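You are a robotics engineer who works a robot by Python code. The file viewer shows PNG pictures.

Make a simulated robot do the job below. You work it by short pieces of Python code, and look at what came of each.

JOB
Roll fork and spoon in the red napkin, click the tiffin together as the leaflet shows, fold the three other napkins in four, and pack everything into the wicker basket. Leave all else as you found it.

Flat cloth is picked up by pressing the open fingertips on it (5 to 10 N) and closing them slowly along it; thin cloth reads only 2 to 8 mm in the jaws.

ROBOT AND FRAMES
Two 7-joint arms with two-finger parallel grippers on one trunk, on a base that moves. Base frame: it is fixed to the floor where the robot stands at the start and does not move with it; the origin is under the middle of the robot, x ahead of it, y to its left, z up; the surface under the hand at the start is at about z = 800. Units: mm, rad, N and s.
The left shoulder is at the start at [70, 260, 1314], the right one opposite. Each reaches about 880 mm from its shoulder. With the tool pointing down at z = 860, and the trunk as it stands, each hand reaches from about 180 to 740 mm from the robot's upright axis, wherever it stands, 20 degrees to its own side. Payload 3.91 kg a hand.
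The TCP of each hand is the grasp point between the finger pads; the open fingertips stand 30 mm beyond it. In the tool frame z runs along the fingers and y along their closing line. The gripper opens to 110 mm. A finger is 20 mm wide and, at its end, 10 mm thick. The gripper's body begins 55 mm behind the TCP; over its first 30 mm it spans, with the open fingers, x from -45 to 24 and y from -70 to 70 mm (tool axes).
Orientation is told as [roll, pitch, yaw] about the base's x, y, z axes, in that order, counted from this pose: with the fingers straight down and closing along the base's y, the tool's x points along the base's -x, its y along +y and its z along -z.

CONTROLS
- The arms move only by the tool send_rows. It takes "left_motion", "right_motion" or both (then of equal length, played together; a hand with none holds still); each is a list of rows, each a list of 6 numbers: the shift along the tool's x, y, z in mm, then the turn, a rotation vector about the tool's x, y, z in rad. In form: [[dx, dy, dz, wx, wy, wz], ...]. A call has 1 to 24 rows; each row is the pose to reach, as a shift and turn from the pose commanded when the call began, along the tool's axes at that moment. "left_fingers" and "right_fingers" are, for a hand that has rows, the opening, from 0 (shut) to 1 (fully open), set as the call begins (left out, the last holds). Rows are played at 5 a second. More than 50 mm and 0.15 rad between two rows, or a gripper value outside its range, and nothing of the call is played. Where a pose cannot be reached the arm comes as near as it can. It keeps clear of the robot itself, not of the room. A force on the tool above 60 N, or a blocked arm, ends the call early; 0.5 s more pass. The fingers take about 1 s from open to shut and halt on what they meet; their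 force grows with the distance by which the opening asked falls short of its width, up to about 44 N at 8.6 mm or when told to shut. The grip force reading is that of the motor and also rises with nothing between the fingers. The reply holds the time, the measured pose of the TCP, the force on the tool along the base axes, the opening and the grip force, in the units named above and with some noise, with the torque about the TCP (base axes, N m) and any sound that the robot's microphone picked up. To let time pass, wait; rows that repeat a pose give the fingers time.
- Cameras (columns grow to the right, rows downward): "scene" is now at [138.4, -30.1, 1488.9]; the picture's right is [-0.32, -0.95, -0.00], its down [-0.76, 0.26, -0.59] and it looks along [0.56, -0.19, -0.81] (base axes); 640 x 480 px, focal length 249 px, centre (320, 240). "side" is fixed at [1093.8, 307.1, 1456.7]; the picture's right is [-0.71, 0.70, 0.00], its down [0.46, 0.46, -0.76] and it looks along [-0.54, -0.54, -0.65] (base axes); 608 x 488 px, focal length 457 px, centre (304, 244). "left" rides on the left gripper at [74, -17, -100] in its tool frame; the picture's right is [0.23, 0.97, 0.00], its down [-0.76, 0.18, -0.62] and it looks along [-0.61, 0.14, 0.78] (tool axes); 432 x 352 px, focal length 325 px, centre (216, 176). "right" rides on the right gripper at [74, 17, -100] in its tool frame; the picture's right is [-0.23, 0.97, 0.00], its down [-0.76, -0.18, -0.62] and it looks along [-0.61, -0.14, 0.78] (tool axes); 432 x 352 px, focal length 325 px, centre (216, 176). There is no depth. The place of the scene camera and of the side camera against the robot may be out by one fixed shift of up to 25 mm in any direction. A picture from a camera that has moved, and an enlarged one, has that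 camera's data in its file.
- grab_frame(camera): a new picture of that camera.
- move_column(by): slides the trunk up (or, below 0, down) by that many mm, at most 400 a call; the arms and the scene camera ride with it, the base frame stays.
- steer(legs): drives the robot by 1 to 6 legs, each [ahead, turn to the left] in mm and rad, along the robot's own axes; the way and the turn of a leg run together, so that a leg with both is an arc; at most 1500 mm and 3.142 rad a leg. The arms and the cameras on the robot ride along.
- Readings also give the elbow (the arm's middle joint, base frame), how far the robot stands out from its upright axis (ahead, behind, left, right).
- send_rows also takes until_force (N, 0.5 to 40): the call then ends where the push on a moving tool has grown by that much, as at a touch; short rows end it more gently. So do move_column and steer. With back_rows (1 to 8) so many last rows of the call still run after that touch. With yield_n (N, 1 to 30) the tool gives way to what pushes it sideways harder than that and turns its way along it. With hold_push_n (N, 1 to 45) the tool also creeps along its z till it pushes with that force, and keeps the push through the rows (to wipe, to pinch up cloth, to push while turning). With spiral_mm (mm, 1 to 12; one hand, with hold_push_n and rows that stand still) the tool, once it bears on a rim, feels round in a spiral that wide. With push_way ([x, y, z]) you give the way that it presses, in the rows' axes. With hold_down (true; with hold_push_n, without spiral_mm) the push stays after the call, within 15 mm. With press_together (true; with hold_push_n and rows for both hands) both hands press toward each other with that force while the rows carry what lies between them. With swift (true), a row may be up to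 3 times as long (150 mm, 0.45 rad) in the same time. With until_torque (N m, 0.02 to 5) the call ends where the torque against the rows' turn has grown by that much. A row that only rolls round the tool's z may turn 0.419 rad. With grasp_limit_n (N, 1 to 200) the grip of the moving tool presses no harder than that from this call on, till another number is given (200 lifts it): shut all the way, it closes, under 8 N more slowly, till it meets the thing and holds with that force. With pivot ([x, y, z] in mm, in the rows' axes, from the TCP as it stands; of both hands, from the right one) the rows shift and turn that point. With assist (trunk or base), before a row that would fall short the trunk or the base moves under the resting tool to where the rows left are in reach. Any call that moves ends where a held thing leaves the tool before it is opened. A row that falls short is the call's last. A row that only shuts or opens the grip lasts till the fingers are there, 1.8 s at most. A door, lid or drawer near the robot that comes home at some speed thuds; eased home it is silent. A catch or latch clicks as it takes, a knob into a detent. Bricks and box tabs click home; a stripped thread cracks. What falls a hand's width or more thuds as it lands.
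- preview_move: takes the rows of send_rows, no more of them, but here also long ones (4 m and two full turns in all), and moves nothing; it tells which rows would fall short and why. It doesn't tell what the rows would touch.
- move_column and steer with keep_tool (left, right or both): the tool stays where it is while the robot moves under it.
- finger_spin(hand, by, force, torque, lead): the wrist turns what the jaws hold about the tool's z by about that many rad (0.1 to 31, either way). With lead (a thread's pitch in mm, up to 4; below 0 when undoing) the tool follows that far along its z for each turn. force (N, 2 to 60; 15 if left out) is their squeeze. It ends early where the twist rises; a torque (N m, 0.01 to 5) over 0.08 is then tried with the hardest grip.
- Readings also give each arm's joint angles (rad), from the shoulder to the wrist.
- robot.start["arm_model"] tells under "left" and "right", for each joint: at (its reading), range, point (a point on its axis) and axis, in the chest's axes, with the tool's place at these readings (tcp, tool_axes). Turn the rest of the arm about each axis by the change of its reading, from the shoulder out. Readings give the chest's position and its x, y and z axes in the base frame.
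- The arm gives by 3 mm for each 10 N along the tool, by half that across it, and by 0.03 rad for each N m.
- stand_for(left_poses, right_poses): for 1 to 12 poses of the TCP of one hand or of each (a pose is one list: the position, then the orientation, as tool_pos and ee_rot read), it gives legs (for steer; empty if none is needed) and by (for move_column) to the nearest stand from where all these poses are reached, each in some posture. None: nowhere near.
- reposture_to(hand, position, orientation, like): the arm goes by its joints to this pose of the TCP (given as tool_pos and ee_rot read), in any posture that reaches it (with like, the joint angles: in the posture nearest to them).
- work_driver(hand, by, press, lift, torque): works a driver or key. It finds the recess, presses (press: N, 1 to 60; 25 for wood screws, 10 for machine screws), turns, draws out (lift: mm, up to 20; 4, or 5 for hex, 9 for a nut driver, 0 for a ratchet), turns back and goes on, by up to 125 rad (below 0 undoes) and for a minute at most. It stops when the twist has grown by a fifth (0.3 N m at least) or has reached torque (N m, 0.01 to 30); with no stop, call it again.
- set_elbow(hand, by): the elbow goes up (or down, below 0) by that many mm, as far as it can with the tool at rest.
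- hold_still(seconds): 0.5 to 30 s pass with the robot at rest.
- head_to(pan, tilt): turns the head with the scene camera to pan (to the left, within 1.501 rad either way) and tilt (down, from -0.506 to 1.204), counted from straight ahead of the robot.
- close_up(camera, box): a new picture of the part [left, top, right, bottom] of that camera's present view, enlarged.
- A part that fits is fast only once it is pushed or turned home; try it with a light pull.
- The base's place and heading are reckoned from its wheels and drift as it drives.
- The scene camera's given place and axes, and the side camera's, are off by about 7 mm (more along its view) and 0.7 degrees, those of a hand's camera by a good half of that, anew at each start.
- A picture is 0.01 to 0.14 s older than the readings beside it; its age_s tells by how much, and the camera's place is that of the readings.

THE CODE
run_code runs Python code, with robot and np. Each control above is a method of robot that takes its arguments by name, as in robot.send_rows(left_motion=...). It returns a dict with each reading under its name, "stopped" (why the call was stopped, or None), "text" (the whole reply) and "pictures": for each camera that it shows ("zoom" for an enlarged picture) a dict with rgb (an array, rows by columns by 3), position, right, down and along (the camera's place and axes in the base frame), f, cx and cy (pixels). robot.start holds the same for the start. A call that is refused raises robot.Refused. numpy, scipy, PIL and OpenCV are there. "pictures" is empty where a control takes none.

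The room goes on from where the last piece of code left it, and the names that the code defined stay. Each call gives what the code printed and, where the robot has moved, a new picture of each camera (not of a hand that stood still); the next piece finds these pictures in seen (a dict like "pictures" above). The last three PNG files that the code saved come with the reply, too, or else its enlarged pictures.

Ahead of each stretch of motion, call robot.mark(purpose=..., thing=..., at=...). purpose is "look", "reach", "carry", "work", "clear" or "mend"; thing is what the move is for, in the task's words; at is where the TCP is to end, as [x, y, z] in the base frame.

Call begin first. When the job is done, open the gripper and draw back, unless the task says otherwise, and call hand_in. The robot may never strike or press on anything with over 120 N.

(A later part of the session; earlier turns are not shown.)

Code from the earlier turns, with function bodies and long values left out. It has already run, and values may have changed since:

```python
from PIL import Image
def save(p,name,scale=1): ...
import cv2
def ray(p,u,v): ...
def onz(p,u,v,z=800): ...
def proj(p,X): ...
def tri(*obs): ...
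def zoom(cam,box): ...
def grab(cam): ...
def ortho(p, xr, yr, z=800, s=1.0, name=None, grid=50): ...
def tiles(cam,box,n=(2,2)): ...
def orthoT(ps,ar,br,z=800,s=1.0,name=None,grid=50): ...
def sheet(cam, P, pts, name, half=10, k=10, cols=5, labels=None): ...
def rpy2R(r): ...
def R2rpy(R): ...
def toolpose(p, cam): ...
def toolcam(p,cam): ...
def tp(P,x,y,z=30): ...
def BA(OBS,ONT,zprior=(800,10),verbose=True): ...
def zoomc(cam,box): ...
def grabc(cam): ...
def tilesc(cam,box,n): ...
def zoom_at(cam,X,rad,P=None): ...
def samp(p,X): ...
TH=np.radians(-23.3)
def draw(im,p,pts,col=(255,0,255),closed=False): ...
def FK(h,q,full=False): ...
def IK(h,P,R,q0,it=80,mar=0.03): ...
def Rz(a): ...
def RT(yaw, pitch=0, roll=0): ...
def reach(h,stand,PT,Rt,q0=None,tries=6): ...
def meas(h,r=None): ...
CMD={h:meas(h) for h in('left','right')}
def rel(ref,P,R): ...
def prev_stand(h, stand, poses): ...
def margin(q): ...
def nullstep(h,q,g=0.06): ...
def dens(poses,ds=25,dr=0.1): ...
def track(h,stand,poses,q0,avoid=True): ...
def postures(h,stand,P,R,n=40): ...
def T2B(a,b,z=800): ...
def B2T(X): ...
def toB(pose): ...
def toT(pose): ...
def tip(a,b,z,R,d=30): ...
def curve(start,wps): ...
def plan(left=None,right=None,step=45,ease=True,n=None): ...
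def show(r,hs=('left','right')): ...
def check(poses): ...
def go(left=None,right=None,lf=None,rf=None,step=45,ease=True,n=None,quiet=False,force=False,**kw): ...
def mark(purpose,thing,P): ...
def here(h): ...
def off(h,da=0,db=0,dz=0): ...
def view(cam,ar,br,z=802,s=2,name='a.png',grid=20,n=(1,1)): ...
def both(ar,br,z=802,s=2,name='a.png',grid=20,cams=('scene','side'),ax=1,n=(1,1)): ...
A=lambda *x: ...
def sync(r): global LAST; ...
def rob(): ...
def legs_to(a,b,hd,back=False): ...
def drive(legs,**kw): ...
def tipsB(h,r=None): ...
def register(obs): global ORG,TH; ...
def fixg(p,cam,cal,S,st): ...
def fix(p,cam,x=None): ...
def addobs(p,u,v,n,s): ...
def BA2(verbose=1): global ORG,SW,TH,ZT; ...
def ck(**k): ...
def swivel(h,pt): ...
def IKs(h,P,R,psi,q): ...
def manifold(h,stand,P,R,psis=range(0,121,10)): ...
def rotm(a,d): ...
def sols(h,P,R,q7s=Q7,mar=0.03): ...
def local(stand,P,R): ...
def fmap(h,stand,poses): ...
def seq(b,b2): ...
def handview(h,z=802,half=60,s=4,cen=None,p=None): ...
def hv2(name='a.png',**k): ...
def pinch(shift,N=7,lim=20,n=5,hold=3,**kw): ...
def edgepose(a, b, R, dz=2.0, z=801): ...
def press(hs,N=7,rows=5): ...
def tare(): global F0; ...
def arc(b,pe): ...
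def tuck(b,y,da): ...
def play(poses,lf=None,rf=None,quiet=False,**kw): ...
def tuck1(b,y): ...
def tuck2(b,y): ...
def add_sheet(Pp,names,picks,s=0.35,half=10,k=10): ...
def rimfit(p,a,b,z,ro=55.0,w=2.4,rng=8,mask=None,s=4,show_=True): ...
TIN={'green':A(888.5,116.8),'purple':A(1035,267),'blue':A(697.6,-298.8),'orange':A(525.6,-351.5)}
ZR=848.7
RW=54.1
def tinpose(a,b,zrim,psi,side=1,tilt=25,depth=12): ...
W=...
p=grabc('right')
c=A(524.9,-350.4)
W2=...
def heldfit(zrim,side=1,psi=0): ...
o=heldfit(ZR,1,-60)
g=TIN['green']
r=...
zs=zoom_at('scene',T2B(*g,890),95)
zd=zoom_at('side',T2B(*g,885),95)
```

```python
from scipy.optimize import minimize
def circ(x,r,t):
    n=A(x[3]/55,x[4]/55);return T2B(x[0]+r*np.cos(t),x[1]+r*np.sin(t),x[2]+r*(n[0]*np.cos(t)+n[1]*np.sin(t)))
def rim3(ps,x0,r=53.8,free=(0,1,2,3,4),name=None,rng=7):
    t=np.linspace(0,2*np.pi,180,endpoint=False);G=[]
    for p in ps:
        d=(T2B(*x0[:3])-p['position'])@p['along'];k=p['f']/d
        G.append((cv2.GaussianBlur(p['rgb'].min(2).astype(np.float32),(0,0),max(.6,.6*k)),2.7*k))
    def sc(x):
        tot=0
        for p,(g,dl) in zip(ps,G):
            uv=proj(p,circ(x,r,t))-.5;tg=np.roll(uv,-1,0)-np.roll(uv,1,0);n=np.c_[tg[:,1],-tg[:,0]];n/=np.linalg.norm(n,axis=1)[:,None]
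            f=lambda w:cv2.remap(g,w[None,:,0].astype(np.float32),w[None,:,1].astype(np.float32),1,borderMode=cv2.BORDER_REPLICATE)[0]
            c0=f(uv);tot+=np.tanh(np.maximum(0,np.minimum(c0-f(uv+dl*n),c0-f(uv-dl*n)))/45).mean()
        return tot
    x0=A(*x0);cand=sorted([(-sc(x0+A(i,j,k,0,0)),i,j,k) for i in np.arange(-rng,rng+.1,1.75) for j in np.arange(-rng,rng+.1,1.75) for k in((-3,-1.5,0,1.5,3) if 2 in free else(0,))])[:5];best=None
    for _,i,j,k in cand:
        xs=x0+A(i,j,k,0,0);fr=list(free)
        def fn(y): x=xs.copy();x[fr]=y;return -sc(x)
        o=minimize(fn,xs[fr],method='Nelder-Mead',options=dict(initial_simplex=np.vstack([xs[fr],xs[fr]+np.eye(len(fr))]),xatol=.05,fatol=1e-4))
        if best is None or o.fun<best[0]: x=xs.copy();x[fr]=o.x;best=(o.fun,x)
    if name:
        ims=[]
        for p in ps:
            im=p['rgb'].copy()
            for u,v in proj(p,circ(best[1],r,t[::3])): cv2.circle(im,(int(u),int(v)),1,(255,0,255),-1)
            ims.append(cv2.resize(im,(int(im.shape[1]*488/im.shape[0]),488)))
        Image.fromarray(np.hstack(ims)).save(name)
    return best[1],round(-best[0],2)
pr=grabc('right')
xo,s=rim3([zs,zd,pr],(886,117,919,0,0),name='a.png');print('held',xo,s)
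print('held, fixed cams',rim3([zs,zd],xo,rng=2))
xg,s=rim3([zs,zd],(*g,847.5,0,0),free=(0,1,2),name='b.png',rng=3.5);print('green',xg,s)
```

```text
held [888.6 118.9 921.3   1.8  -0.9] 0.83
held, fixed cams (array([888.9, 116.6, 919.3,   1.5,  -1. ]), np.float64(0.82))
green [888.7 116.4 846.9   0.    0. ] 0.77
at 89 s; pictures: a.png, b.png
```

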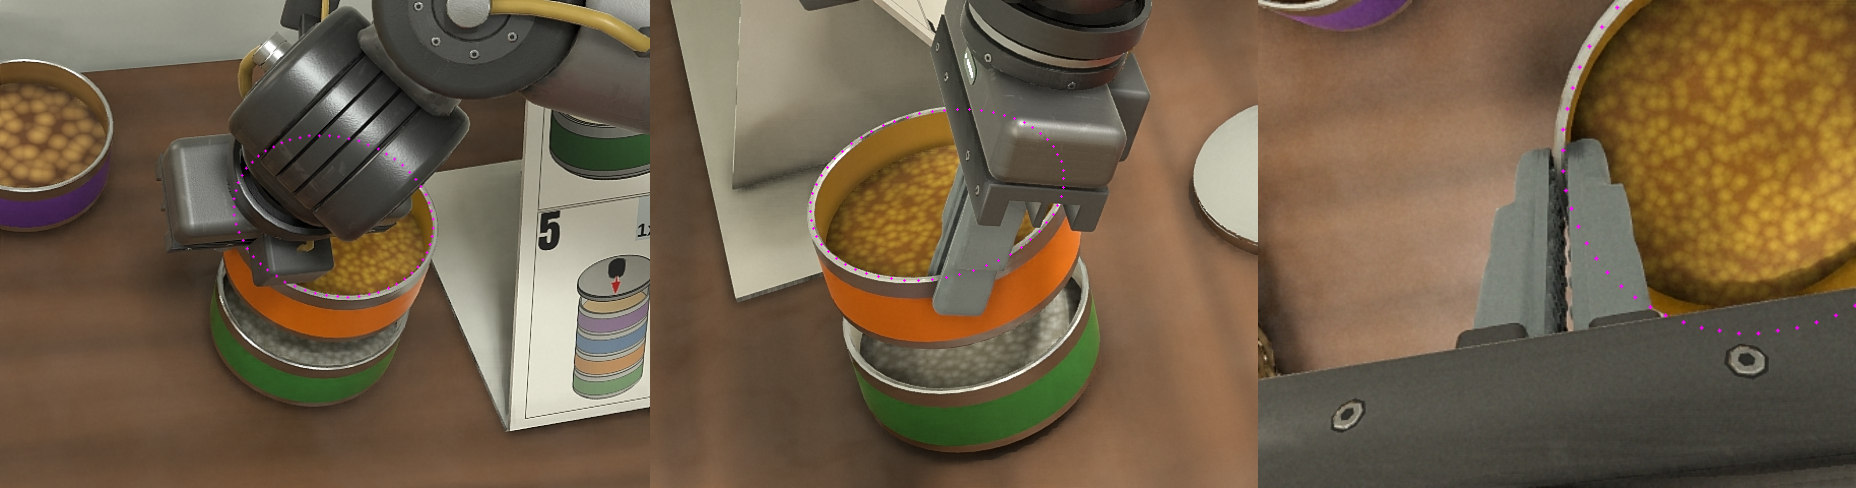

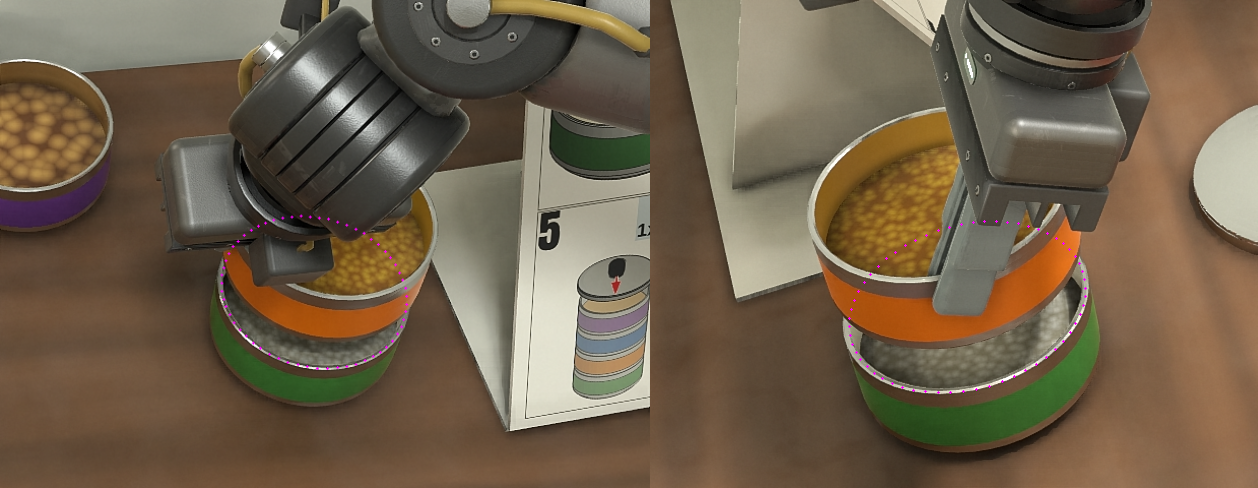

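```python
mark('work','orange tin',(879,172,906))
z_0=here('right')[0][2]
go(right=[off('right',-1,0.5,-16)],quiet=True)
r=go(right=[off('right',0,0,-16)],step=3,ease=False,until_force=8)
print('sunk',z_0-here('right')[0][2],(Rz(-TH)@r['right_ft_torque']).round(2).tolist())
save(zoom_at('side',T2B(*g,865),80),'b.png',1.3)
```

```text
right T [879.1 172.2 906.3] zdir [0.42, -0.0, -0.91] open 3.6 grip 44.4 F [ 0.1 -0.3  0.6] q [0.79, 0.66, -1.2, 1.5, -0.91, -0.87, -1.0] elb [ 662.  -49. 1199.]
t 91.7 chest z 1413.3 stopped stopped in row 6 (right hand): the force on the tool changed by as much as was asked; the commanded pose now lies on the row's line, as far along as the tool got ["right joints allow a turn about the tool's z of: [6.109, -2.618]", "stopped in row 6 (right hand): the force on the tool changed by as much as was asked; the commanded pose now lies on the row's line, as far along as the tool got"]
sunk 28.700000000000045 [0.04, 0.06, 0.0]
at 92 s; pictures: scene, right, side, b.png
```

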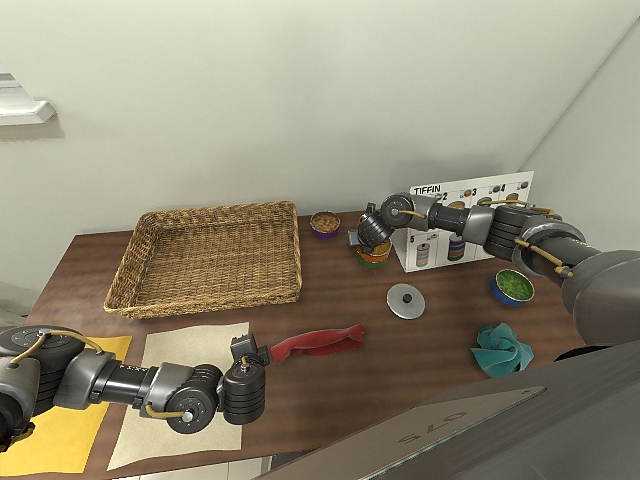

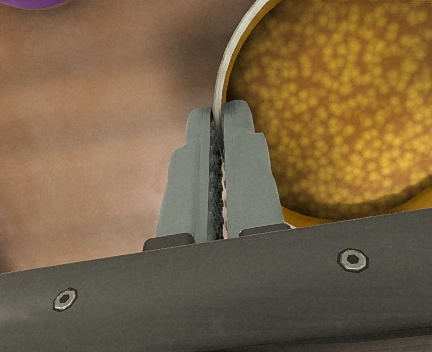

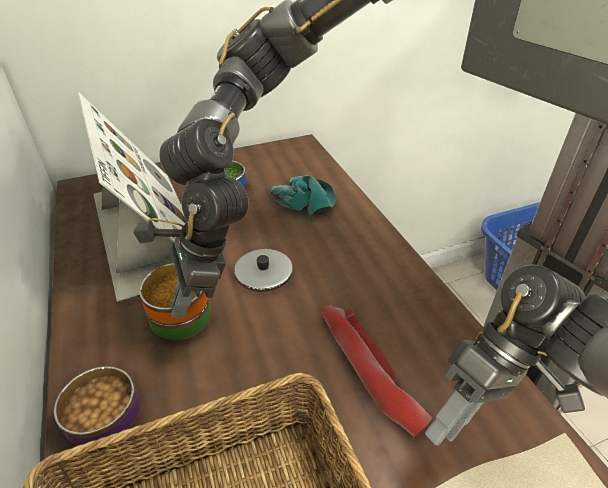

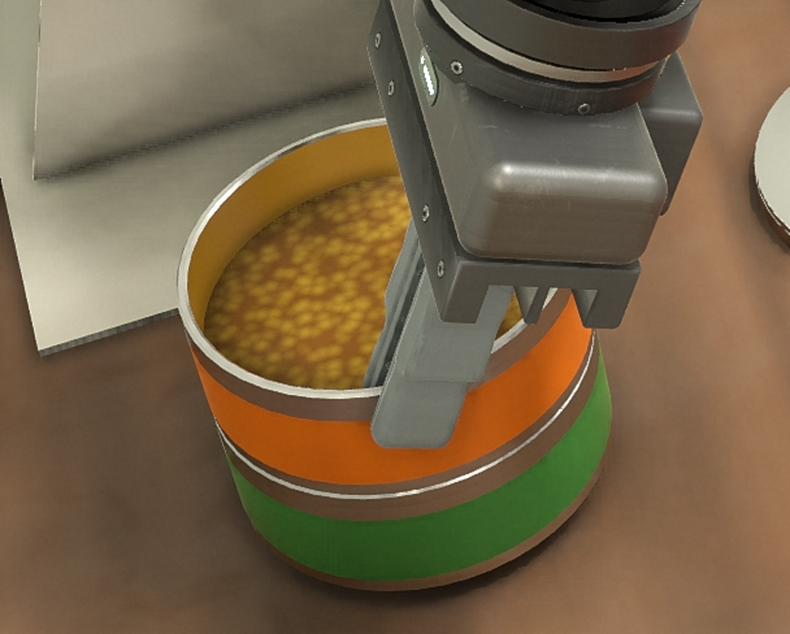

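```python
def presstop(c,zrim,N=35,R=None,rows=8):
    R=RT(180,25) if R is None else R
    p,_=here('right')
    go(right=[(p+A(0,-3,19),here('right')[1]),edgepose(c[0],c[1],R,7,zrim),edgepose(c[0],c[1],R,1.5,zrim)],rf=100,step=18)
    pw=[float(x) for x in CMD['right'][1].T@A(0,0,-1)];z_=here('right')[0][2]
    r=play({'right':[CMD['right']]*rows},hold_push_n=N,push_way=pw)
    print('sank',round(z_-here('right')[0][2],1),'mean',r.get('right_mean force'),'torque',(Rz(-TH)@r['right_ft_torque']).round(2).tolist());return r
mark('work','orange tin',(885,116,922))
r=presstop(A(888.7,116.4),848.6+42.9)
save(zoom_at('side',T2B(*g,865),80),'b.png',1.3)
```

```text
right T [884.6 115.7 924.7] zdir [0.43, -0.0, -0.9] open 99.6 grip 0.0 F [ 0.4 -0.1  2.1] q [0.78, 0.8, -1.18, 1.56, -0.9, -0.79, -1.04] elb [ 648.  -94. 1220.]
t 93.4 chest z 1413.4 stopped None ["right joints allow a turn about the tool's z of: [6.283, -2.618]"]
right T [884.3 115.8 923. ] zdir [0.45, -0.01, -0.9] open 99.6 grip 0.0 F [-1.4 -4.  34.8] q [0.78, 0.8, -1.18, 1.55, -0.86, -0.8, -1.07] elb [ 646.  -93. 1218.]
t 95.2 chest z 1413.4 stopped None ["right joints allow a turn about the tool's z of: [6.283, -2.618]"]
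sank 1.7 mean [-2.47, -1.81, 27.5] torque [-0.3, -0.18, -0.01]
at 95 s; pictures: scene, right, side, b.png
```

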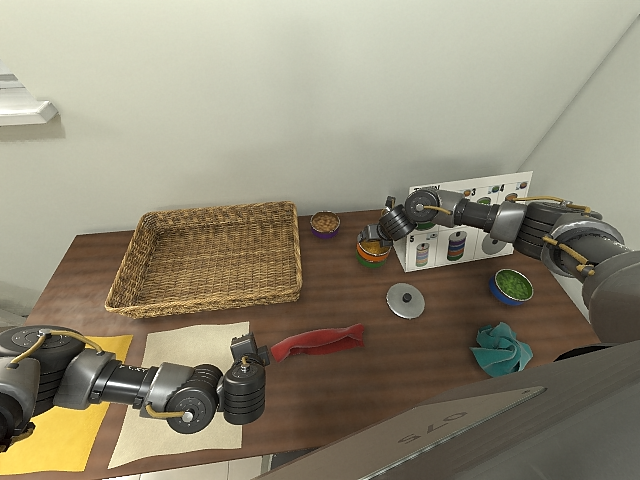

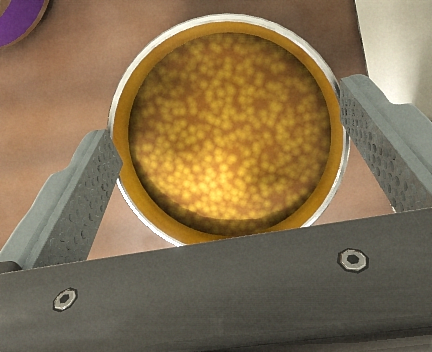

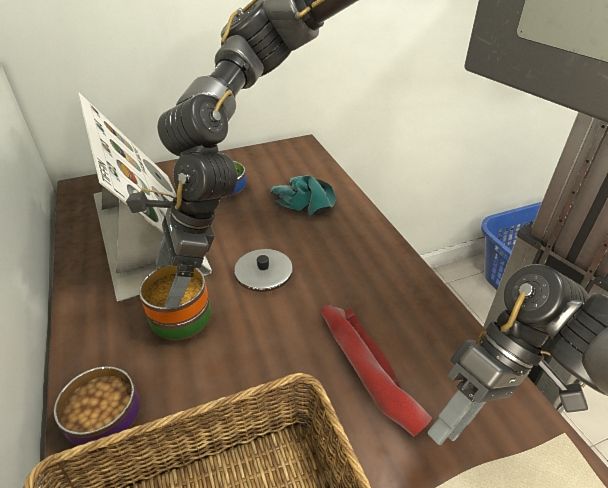

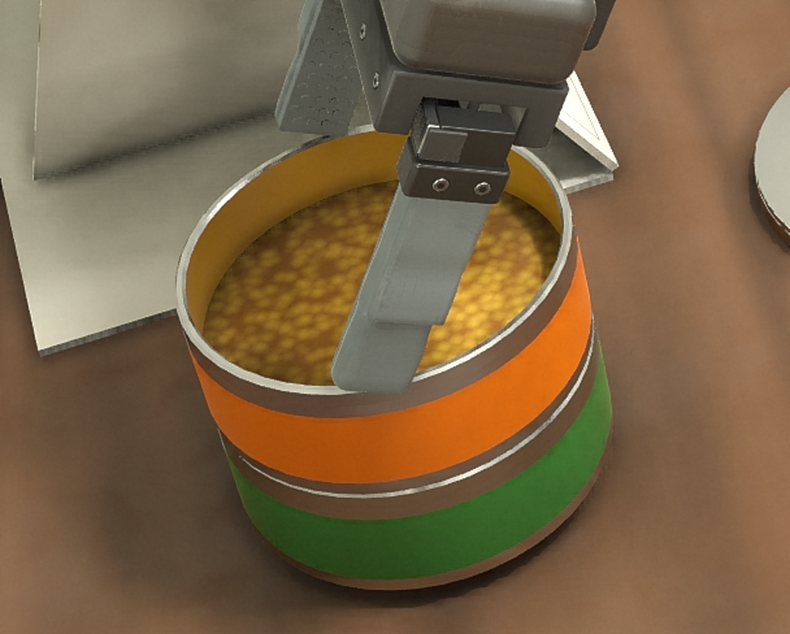

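```python
print(r['text'][-420:])
pw=[float(x) for x in CMD['right'][1].T@A(0,0,-1)]
r=play({'right':[CMD['right']]*7},hold_push_n=45,push_way=pw);print(r['text'])
save(zoom_at('side',T2B(*g,855),50),'b.png',1.3);save(zoom_at('scene',T2B(*g,855),50),'a.png',1.3)
```

```text
8, -0.855, -0.805, -1.068]
right_elbow: [550.0, -342.0, 1218.0]
right joints allow a turn about the tool's z of: [6.283, -2.618]
trunk travel left (down, up): [-924.0, 16.0]
robot x, y, heading: [379.6, 212.4, -0.195]
stands out: [590.0, 280.0, 430.0, 590.0]
chest position: [374.7, 216.5, 1413.4]
chest axes: [[0.9803, -0.1976, 0.0036], [0.1976, 0.9803, -0.0018], [-0.0032, 0.0025, 1.0]]
head pan, tilt: [-0.326, 0.939]
right T [884.2 116.3 922.2] zdir [0.45, -0.02, -0.89] open 99.2 grip 0.0 F [-4.  -2.4 44.4] q [0.77, 0.79, -1.19, 1.54, -0.85, -0.82, -1.07] elb [ 647.  -91. 1216.]
t 96.8 chest z 1413.4 stopped None ["right joints allow a turn about the tool's z of: [6.283, -2.618]", 'heard: snap']
time: 96.8
left_tool_pos: [743.1, 242.2, 910.8]
left_ee_rot: [0.668, 0.007, -1.754]
left_contact_force: [0.9, -0.6, 1.3]
left_mean force: [0.85, -0.68, 1.29]
left_ft_torque: [0.08, 0.21, 0.03]
left_opening: 30.4
left_grip_force: 0.0
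left_joint angles: [0.915, 0.326, -2.238, 2.004, 0.342, -1.611, 0.291]
left_elbow: [791.0, 496.0, 1175.0]
right_tool_pos: [851.6, -244.7, 922.2]
right_ee_rot: [0.016, 0.468, 2.728]
right_contact_force: [-4.6, -0.6, 44.4]
right_mean force: [-4.51, -0.84, 42.65]
right_ft_torque: [-0.61, 0.1, -0.21]
right_opening: 99.2
right_grip_force: 0.0
right_joint angles: [0.773, 0.789, -1.187, 1.541, -0.85, -0.815, -1.07]
right_elbow: [552.0, -340.0, 1216.1]
right joints allow a turn about the tool's z of: [6.283, -2.618]
trunk travel left (down, up): [-924.0, 16.0]
robot x, y, heading: [379.6, 212.4, -0.195]
stands out: [590.0, 280.0, 440.0, 580.0]
chest position: [373.3, 218.0, 1413.4]
chest axes: [[0.9803, -0.1976, 0.0049], [0.1976, 0.9803, -0.0027], [-0.0042, 0.0036, 1.0]]
head pan, tilt: [-0.326, 0.939]
heard: snap
at 97 s; pictures: scene, side, b.png, a.png
```

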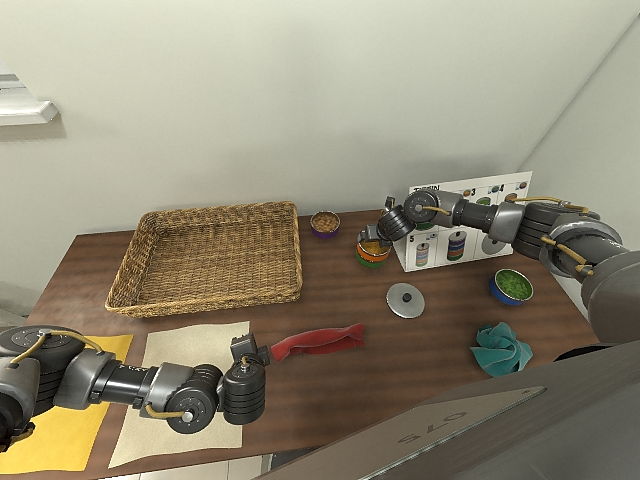

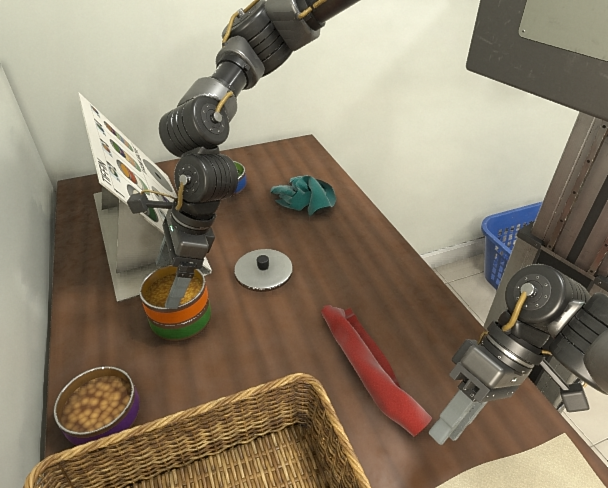

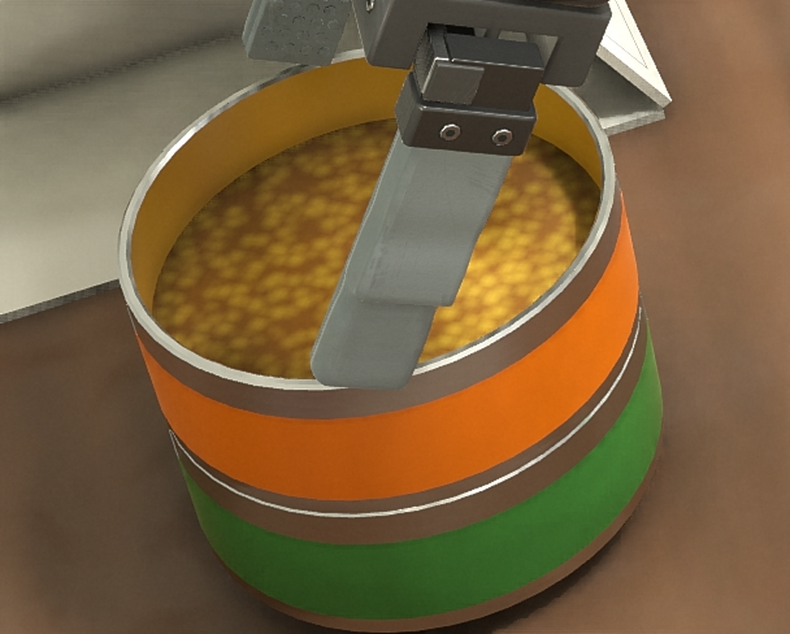

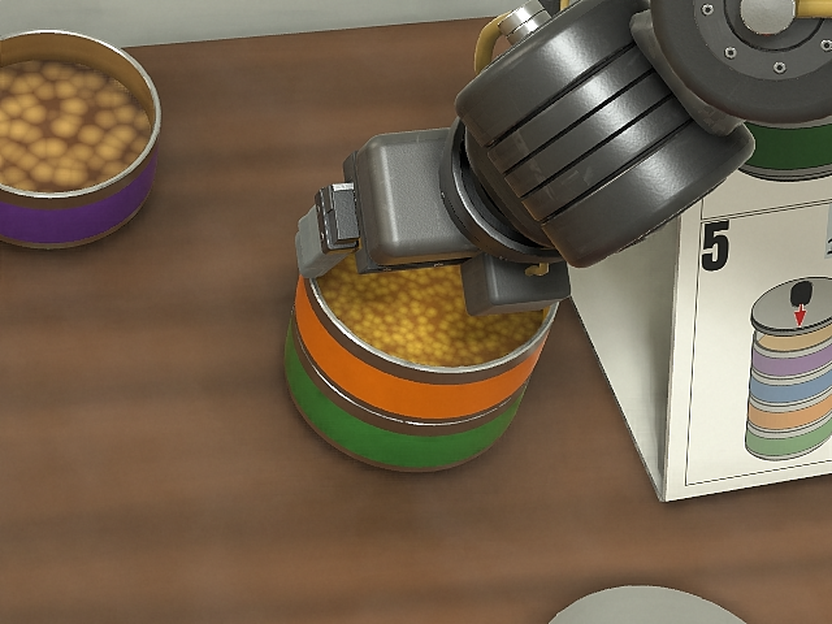

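```python
def unpress(h,R,N):
    p,_=meas(h);CMD[h]=(p-A(0,0,0.27*N),Rz(TH)@R)
unpress('right',RT(180,25),45)
def tp2(c,z,psi,side=1,**k): return tinpose(c[0]+2.5*np.cos(np.radians(psi)),c[1]+2.5*np.sin(np.radians(psi)),z,psi,side,**k)
cb=TIN['blue']
mark('reach','blue tin',tuple(tp2(cb,ZR,-40)[0]))
W=[tip(880,116,930,RT(180,25)),tip(790,60,930,Rz(np.radians(-10))@RT(180,25)),tip(735,-130,915,Rz(np.radians(-30))@RT(180,25)),tp2(cb,ZR+40,-40)]
ps=plan(right=W);print(check(plan(right=W+[tp2(cb,ZR,-40)])))
r=play({'right':ps['right'][:1]},quiet=True);CMD['right']=meas('right')
r=go(right=W,rf=24)
p=grabc('right');o=rimfit(p,*cb,ZR,55.3,3.0);print(o[:2]);Image.fromarray(o[2]).save('a.png')
zs=zoom_at('scene',T2B(*g,870),85);zd=zoom_at('side',T2B(*g,870),85);print(rim3([zs,zd],(*g,890,0,0),name='b.png',rng=3.5))
```

```text
every row is in reach
OFF right [  0.5  -1.6 -11.3]
right T [ 724.4 -250.8  904.3] zdir [0.32, -0.27, -0.91] open 24.4 grip 0.1 F [-0.2 -0.3 -0.3] q [0.26, 1.42, -1.15, 1.56, -0.4, -0.49, -0.72] elb [ 503. -246. 1333.]
t 101.7 chest z 1413.3 stopped None ["right joints allow a turn about the tool's z of: [3.84, -2.269]"]
(array([ 697.8, -296.4]), 0.98)
(array([885.9, 117.3, 890.9,   0.4,  -0.6]), np.float64(1.66))
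at 102 s; pictures: scene, right, left, side, a.png, b.png
```

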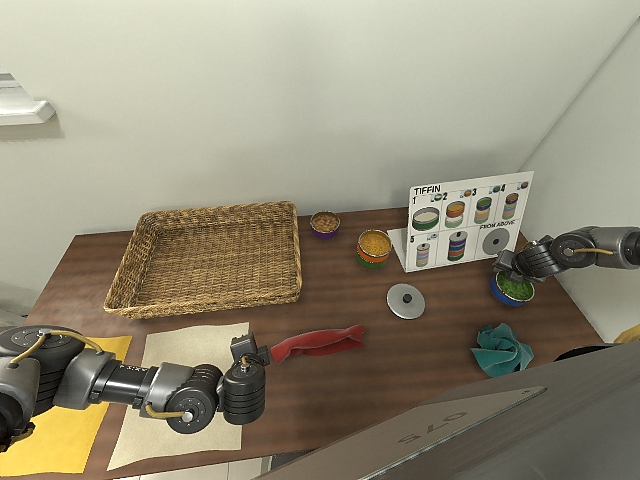

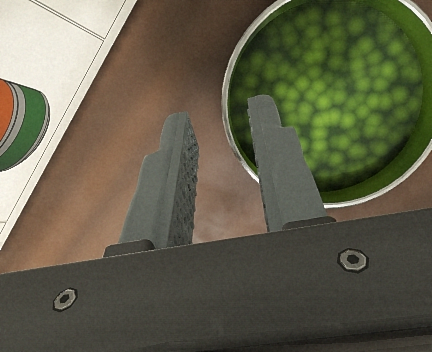

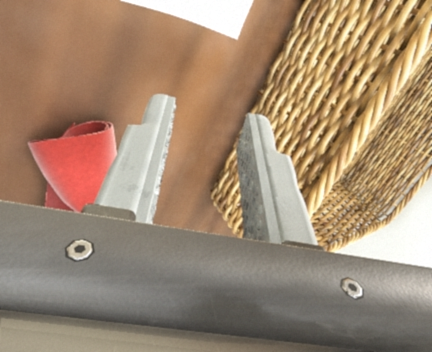

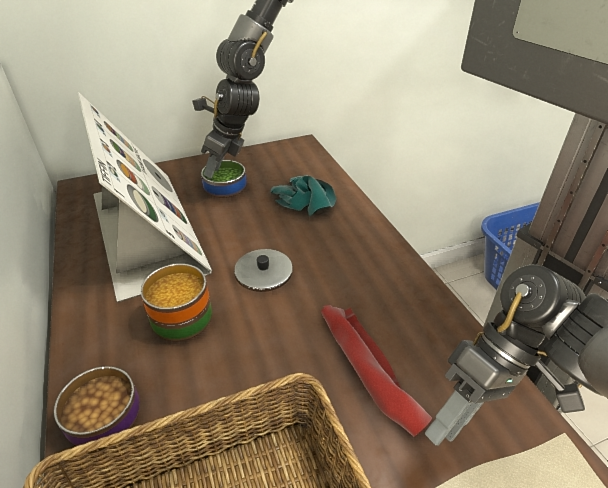

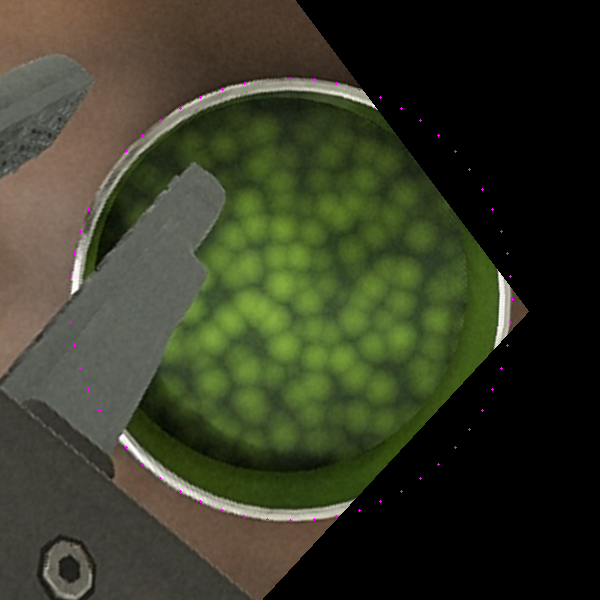

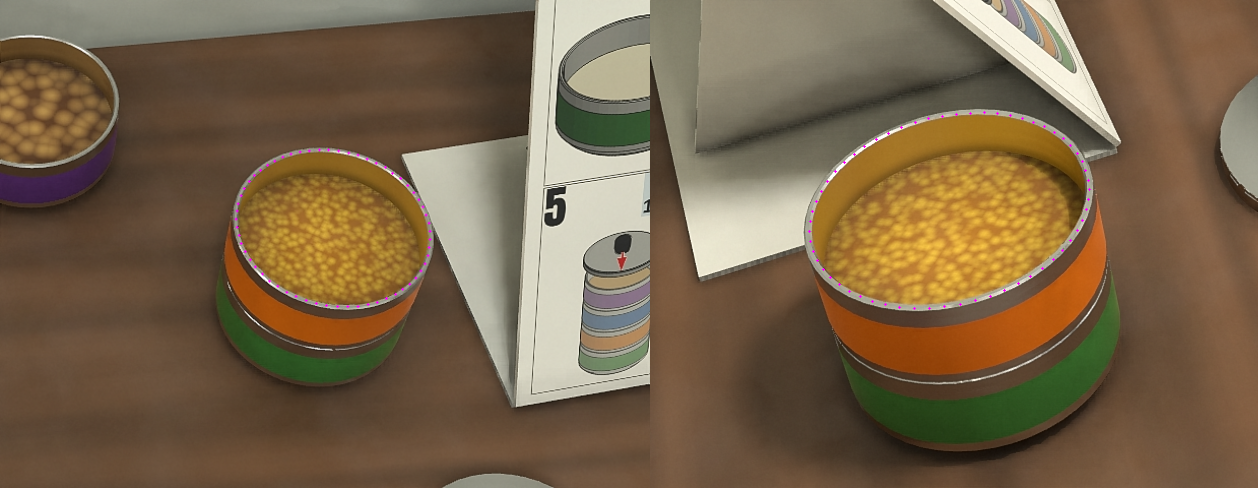

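```python
cb=A(697.8,-296.8);g=A(885.9,117.3)
r=go(right=[tp2(cb,ZR,-40)],step=20,quiet=True)
r=go(right=[off('right')],rf=0)
mark('carry','blue tin',tuple(tp2(g,ZR+88,0)[0]))
assert 2<r['right_opening']<6
r=go(right=[tp2(cb,ZR+45,-40),tp2((700,-200),ZR+100,-33),tp2((745,0),ZR+125,-12),tp2((800,105),ZR+128,-2),tp2(g,ZR+115,0)],step=38)
zs=zoom_at('scene',T2B(*g,930),95);zd=zoom_at('side',T2B(*g,930),95)
xo,s=rim3([zs,zd],(*g,ZR+113.5,0,0),name='a.png',rng=5.25);print('held',xo,s)
xg,s=rim3([zs,zd],(*g,890.9,0,0),free=(0,1),rng=1.75);print('stack',xg,s)
```

```text
right T [ 724.  -248.3  863.8] zdir [0.32, -0.27, -0.91] open 3.6 grip 44.4 F [-0.6  0.6  0.4] q [0.24, 1.32, -1.17, 1.45, -0.34, -0.47, -0.77] elb [ 506. -235. 1299.]
t 103.9 chest z 1413.3 stopped None ["right joints allow a turn about the tool's z of: [6.283, -2.269]"]
right T [876.3 171.8 979.7] zdir [0.42, 0.0, -0.91] open 3.6 grip 44.1 F [-0.3 -0.1 -2.3] q [1.16, 0.72, -1.59, 1.7, -1.07, -0.72, -0.55] elb [ 711.  -55. 1290.]
t 107.9 chest z 1413.0 stopped None ["right joints allow a turn about the tool's z of: [3.84, -2.793]"]
held [884.9 116.9 963.6   1.1  -0.9] 0.85
stack [885.2 118.4 890.9   0.    0. ] 0.81
at 108 s; pictures: scene, right, side, a.png
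```

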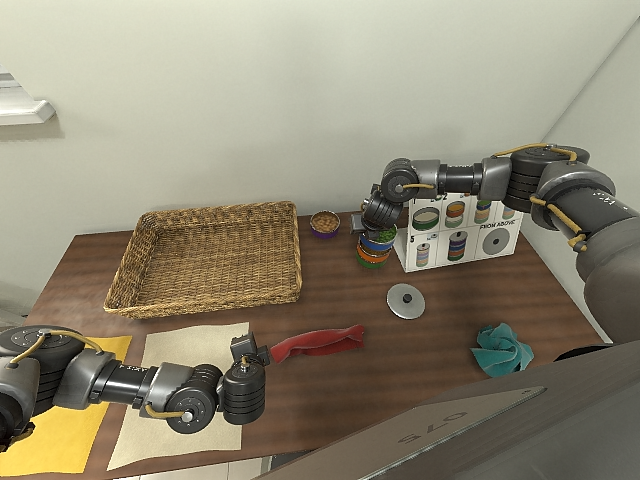

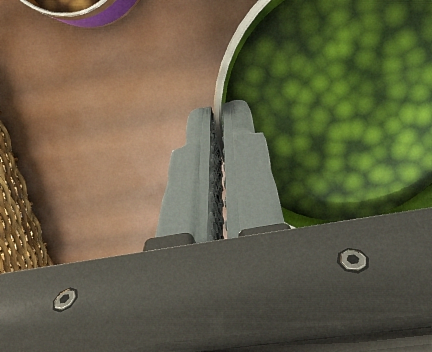

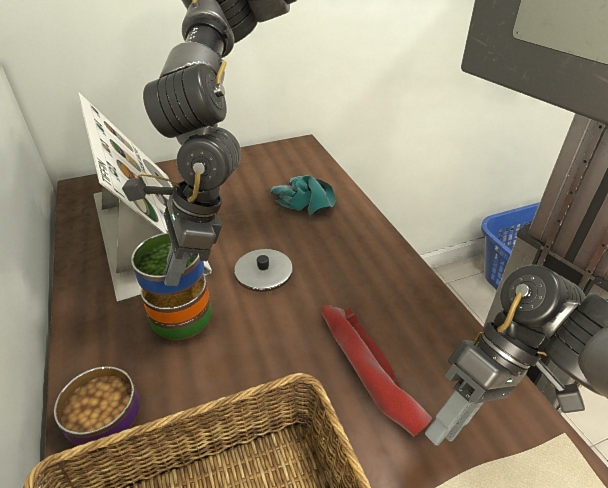

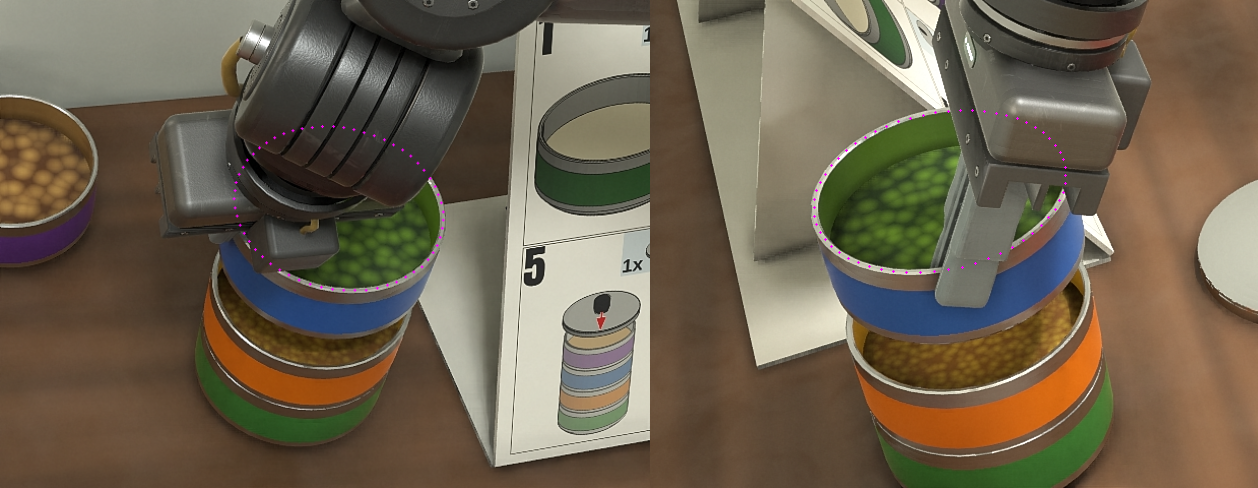

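```python
mark('work','blue tin',(876,173,951))
z_0=here('right')[0][2]
go(right=[off('right',0.2,1.1,-18)],quiet=True)
r=go(right=[off('right',0,0,-15)],step=3,ease=False,until_force=6,quiet=True)
sk=z_0-here('right')[0][2];print('sunk',sk)
assert sk>26
mark('work','blue tin',(882,117,967))
r=presstop(g+A(1,0),893+44,N=45,rows=10)
save(zoom_at('side',T2B(*g,890),80),'b.png',1.3)
```

```text
right T [876.8 172.6 953.1] zdir [0.42, 0.0, -0.91] open 3.6 grip 43.9 F [-0.4 -0.3 -2.4] q [1.11, 0.71, -1.6, 1.64, -0.98, -0.73, -0.62] elb [ 706.  -52. 1275.]
t 110.3 chest z 1412.9 stopped stopped in row 6 (right hand): the force on the tool changed by as much as was asked; the commanded pose now lies on the row's line, as far along as the tool got ["right joints allow a turn about the tool's z of: [6.283, -2.793]", "stopped in row 6 (right hand): the force on the tool changed by as much as was asked; the commanded pose now lies on the row's line, as far along as the tool got"]
sunk 26.600000000000023
right T [882.5 117.1 970.5] zdir [0.42, -0.0, -0.91] open 99.6 grip 0.0 F [-0.4 -0.2 -0.2] q [1.12, 0.85, -1.58, 1.69, -0.95, -0.69, -0.72] elb [ 687.  -97. 1293.]
t 111.9 chest z 1413.0 stopped None ["right joints allow a turn about the tool's z of: [4.363, -2.618]"]
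right T [882.3 117.9 964.3] zdir [0.45, -0.02, -0.89] open 99.6 grip 0.1 F [-2.5 -5.9 45.3] q [1.1, 0.83, -1.59, 1.66, -0.91, -0.72, -0.75] elb [ 687.  -93. 1286.]
t 114.1 chest z 1413.0 stopped None ["right joints allow a turn about the tool's z of: [6.283, -2.618]", 'heard: snap']
sank 6.2 mean [-3.09, -2.91, 31.97] torque [-0.63, -0.19, -0.14]
at 114 s; pictures: scene, right, left, side, b.png
```

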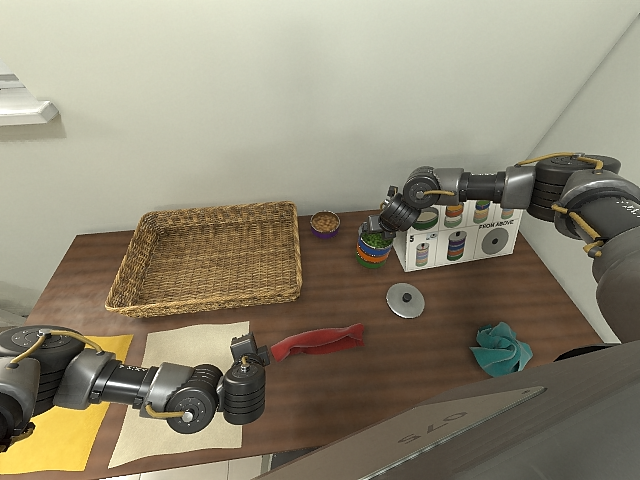

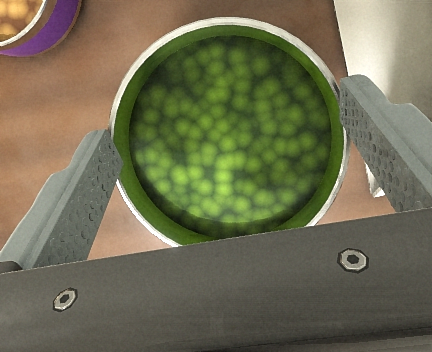

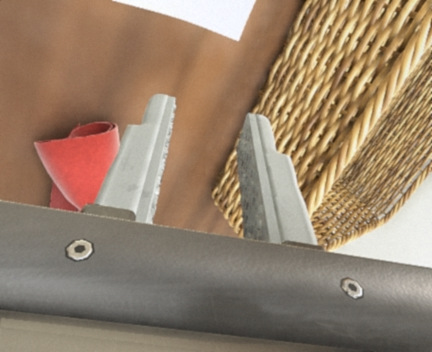

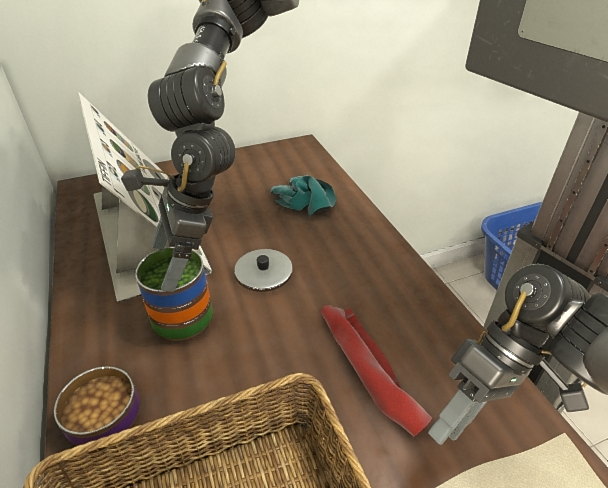

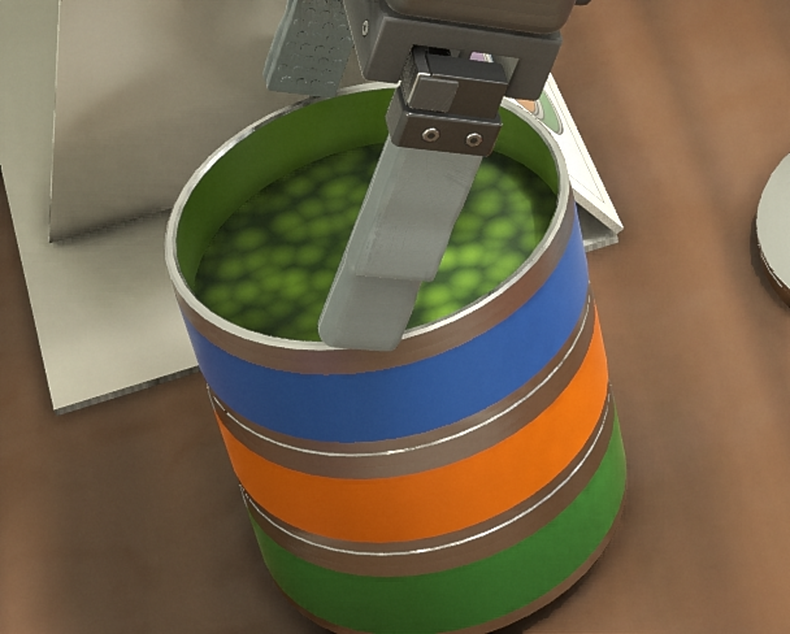

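```python
def liftoff(h,R,dz=40):
    p,_=meas(h);CMD[h]=(p,Rz(TH)@R)
    play({h:[(p+A(0,0,dz),CMD[h][1])]},quiet=True);CMD[h]=meas(h)
cp=TIN['purple']
mark('reach','purple tin',tuple(tp2(cp,ZR,0,-1)[0]))
liftoff('right',RT(180,25),45);print(here('right')[0])
W=[tip(950,165,975,RT(180,25)),tip(1020,208,940,RT(180,25)),tp2(cp,ZR+40,0,-1)]
print(check(plan(right=W+[tp2(cp,ZR,0,-1)])))
r=go(right=W,rf=24)
p=grabc('right');o=rimfit(p,*cp,ZR,55.3,3.0);print(o[:2]);Image.fromarray(o[2]).save('a.png')
zs=zoom_at('scene',T2B(*g,910),95);zd=zoom_at('side',T2B(*g,910),95);print(rim3([zs,zd],(*g,934.5,0,0),name='b.png',rng=3.5))
```

```text
OFF right [  0.6  -0.9 -21.2]
[883.2 117.3 988.1]
every row is in reach
right T [1024.6  213.4  904.3] zdir [0.42, -0.0, -0.91] open 23.6 grip 0.1 F [-0.1 -0.  -0.1] q [1.12, 0.3, -1.61, 0.64, -0.73, -0.33, -1.12] elb [ 734.   99. 1251.]
t 116.6 chest z 1413.0 stopped None ["right joints allow a turn about the tool's z of: [6.283, -2.618]"]
(array([1034.4,  269. ]), 1.45)
(array([884.2, 117.9, 932.9,   0.6,  -1. ]), np.float64(1.52))
at 117 s; pictures: scene, right, left, side, a.png, b.png
```

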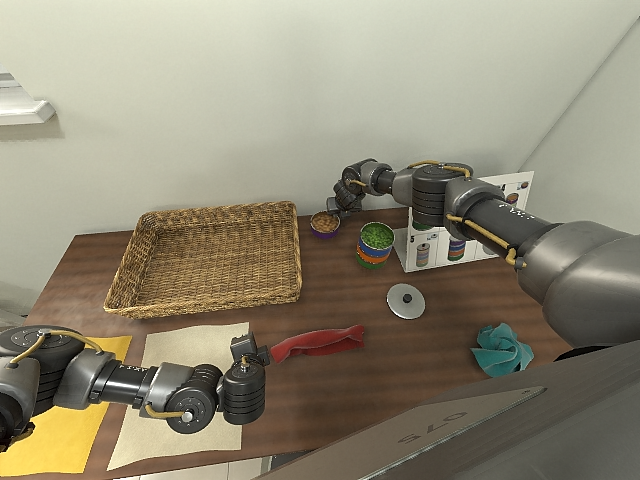

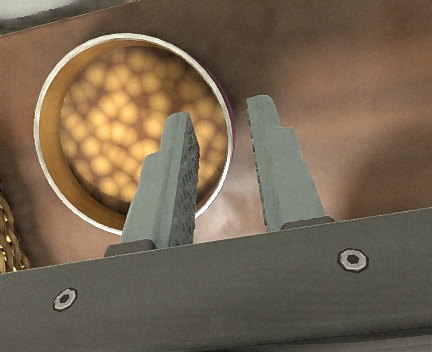

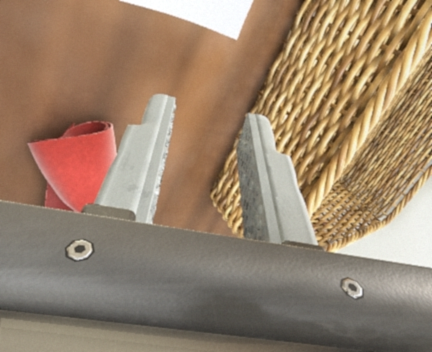

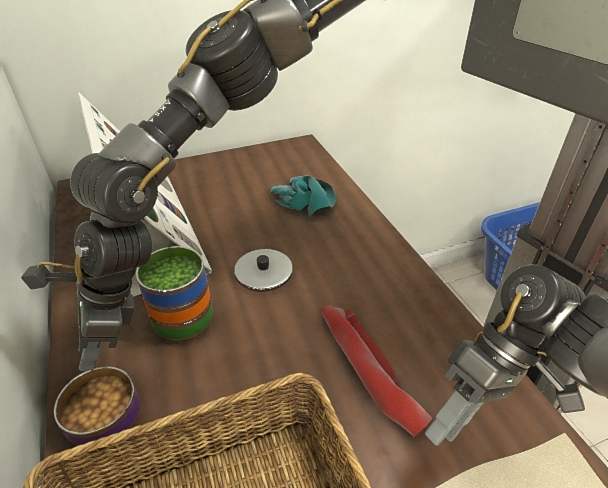

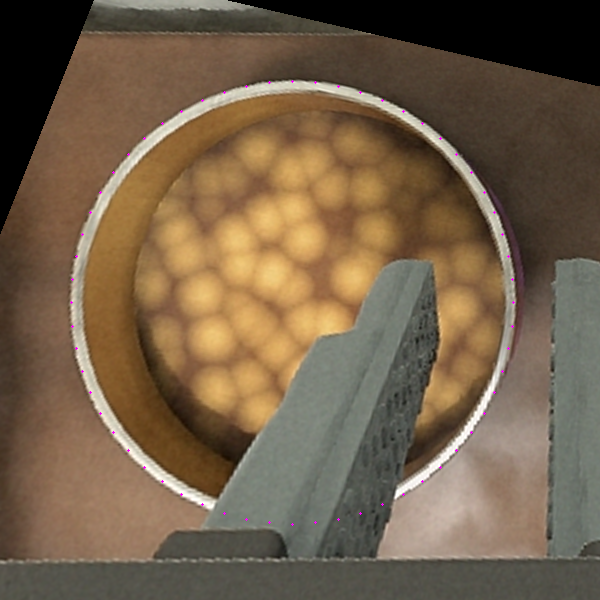

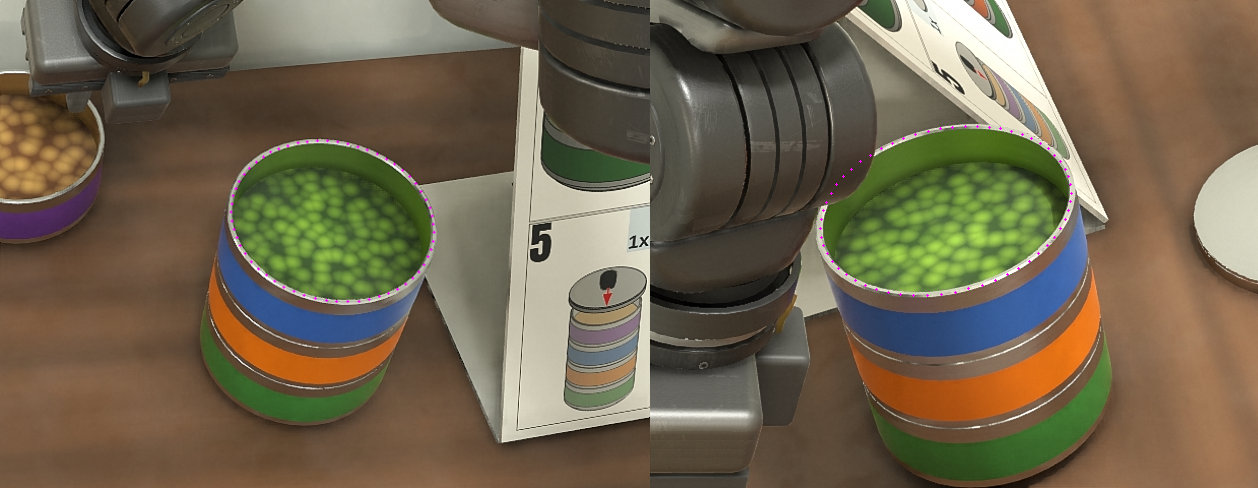

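```python
cp=A(1034.4,268.6);g=A(884.2,117.9)
r=go(right=[tp2(cp,ZR,0,-1)],step=20,quiet=True)
r=go(right=[off('right')],rf=0)
mark('carry','purple tin',tuple(tp2(g,ZR+130,0,-1)[0]))
assert 2<r['right_opening']<6
r=go(right=[tp2(cp,ZR+50,0,-1),tp2((1012,247),ZR+135,0,-1),tp2((945,178),ZR+168,0,-1),tp2(g,ZR+158,0,-1)],step=36)
zs=zoom_at('scene',T2B(*g,975),95);zd=zoom_at('side',T2B(*g,975),95)
xo,s=rim3([zs,zd],(*g,ZR+156.5,0,0),name='a.png',rng=5.25);print('held',xo,s)
xg,s=rim3([zs,zd],(*g,932.9,0,0),free=(0,1),rng=1.75);print('stack',xg,s)
```

```text
right T [1023.4  214.   863.4] zdir [0.42, -0.0, -0.91] open 3.6 grip 44.4 F [-0.5  0.1  0.1] q [1.05, 0.13, -1.64, 0.26, -0.63, -0.16, -1.25] elb [ 716.  161. 1224.]
t 118.3 chest z 1413.0 stopped None ["right joints allow a turn about the tool's z of: [6.283, -2.618]"]
right T [ 874.3   63.2 1022. ] zdir [0.42, -0.0, -0.91] open 3.6 grip 43.8 F [-0.3 -0.  -2.2] q [1.16, 1.01, -1.51, 1.82, -1.05, -0.63, -0.72] elb [ 660. -145. 1325.]
t 121.3 chest z 1412.9 stopped None ["right joints allow a turn about the tool's z of: [3.84, -2.443]"]
held [ 882.2  117.8 1008.     0.2   -0.9] 1.14
stack [884.3 119.5 932.9   0.    0. ] 0.75
at 121 s; pictures: scene, right, side, a.png
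```

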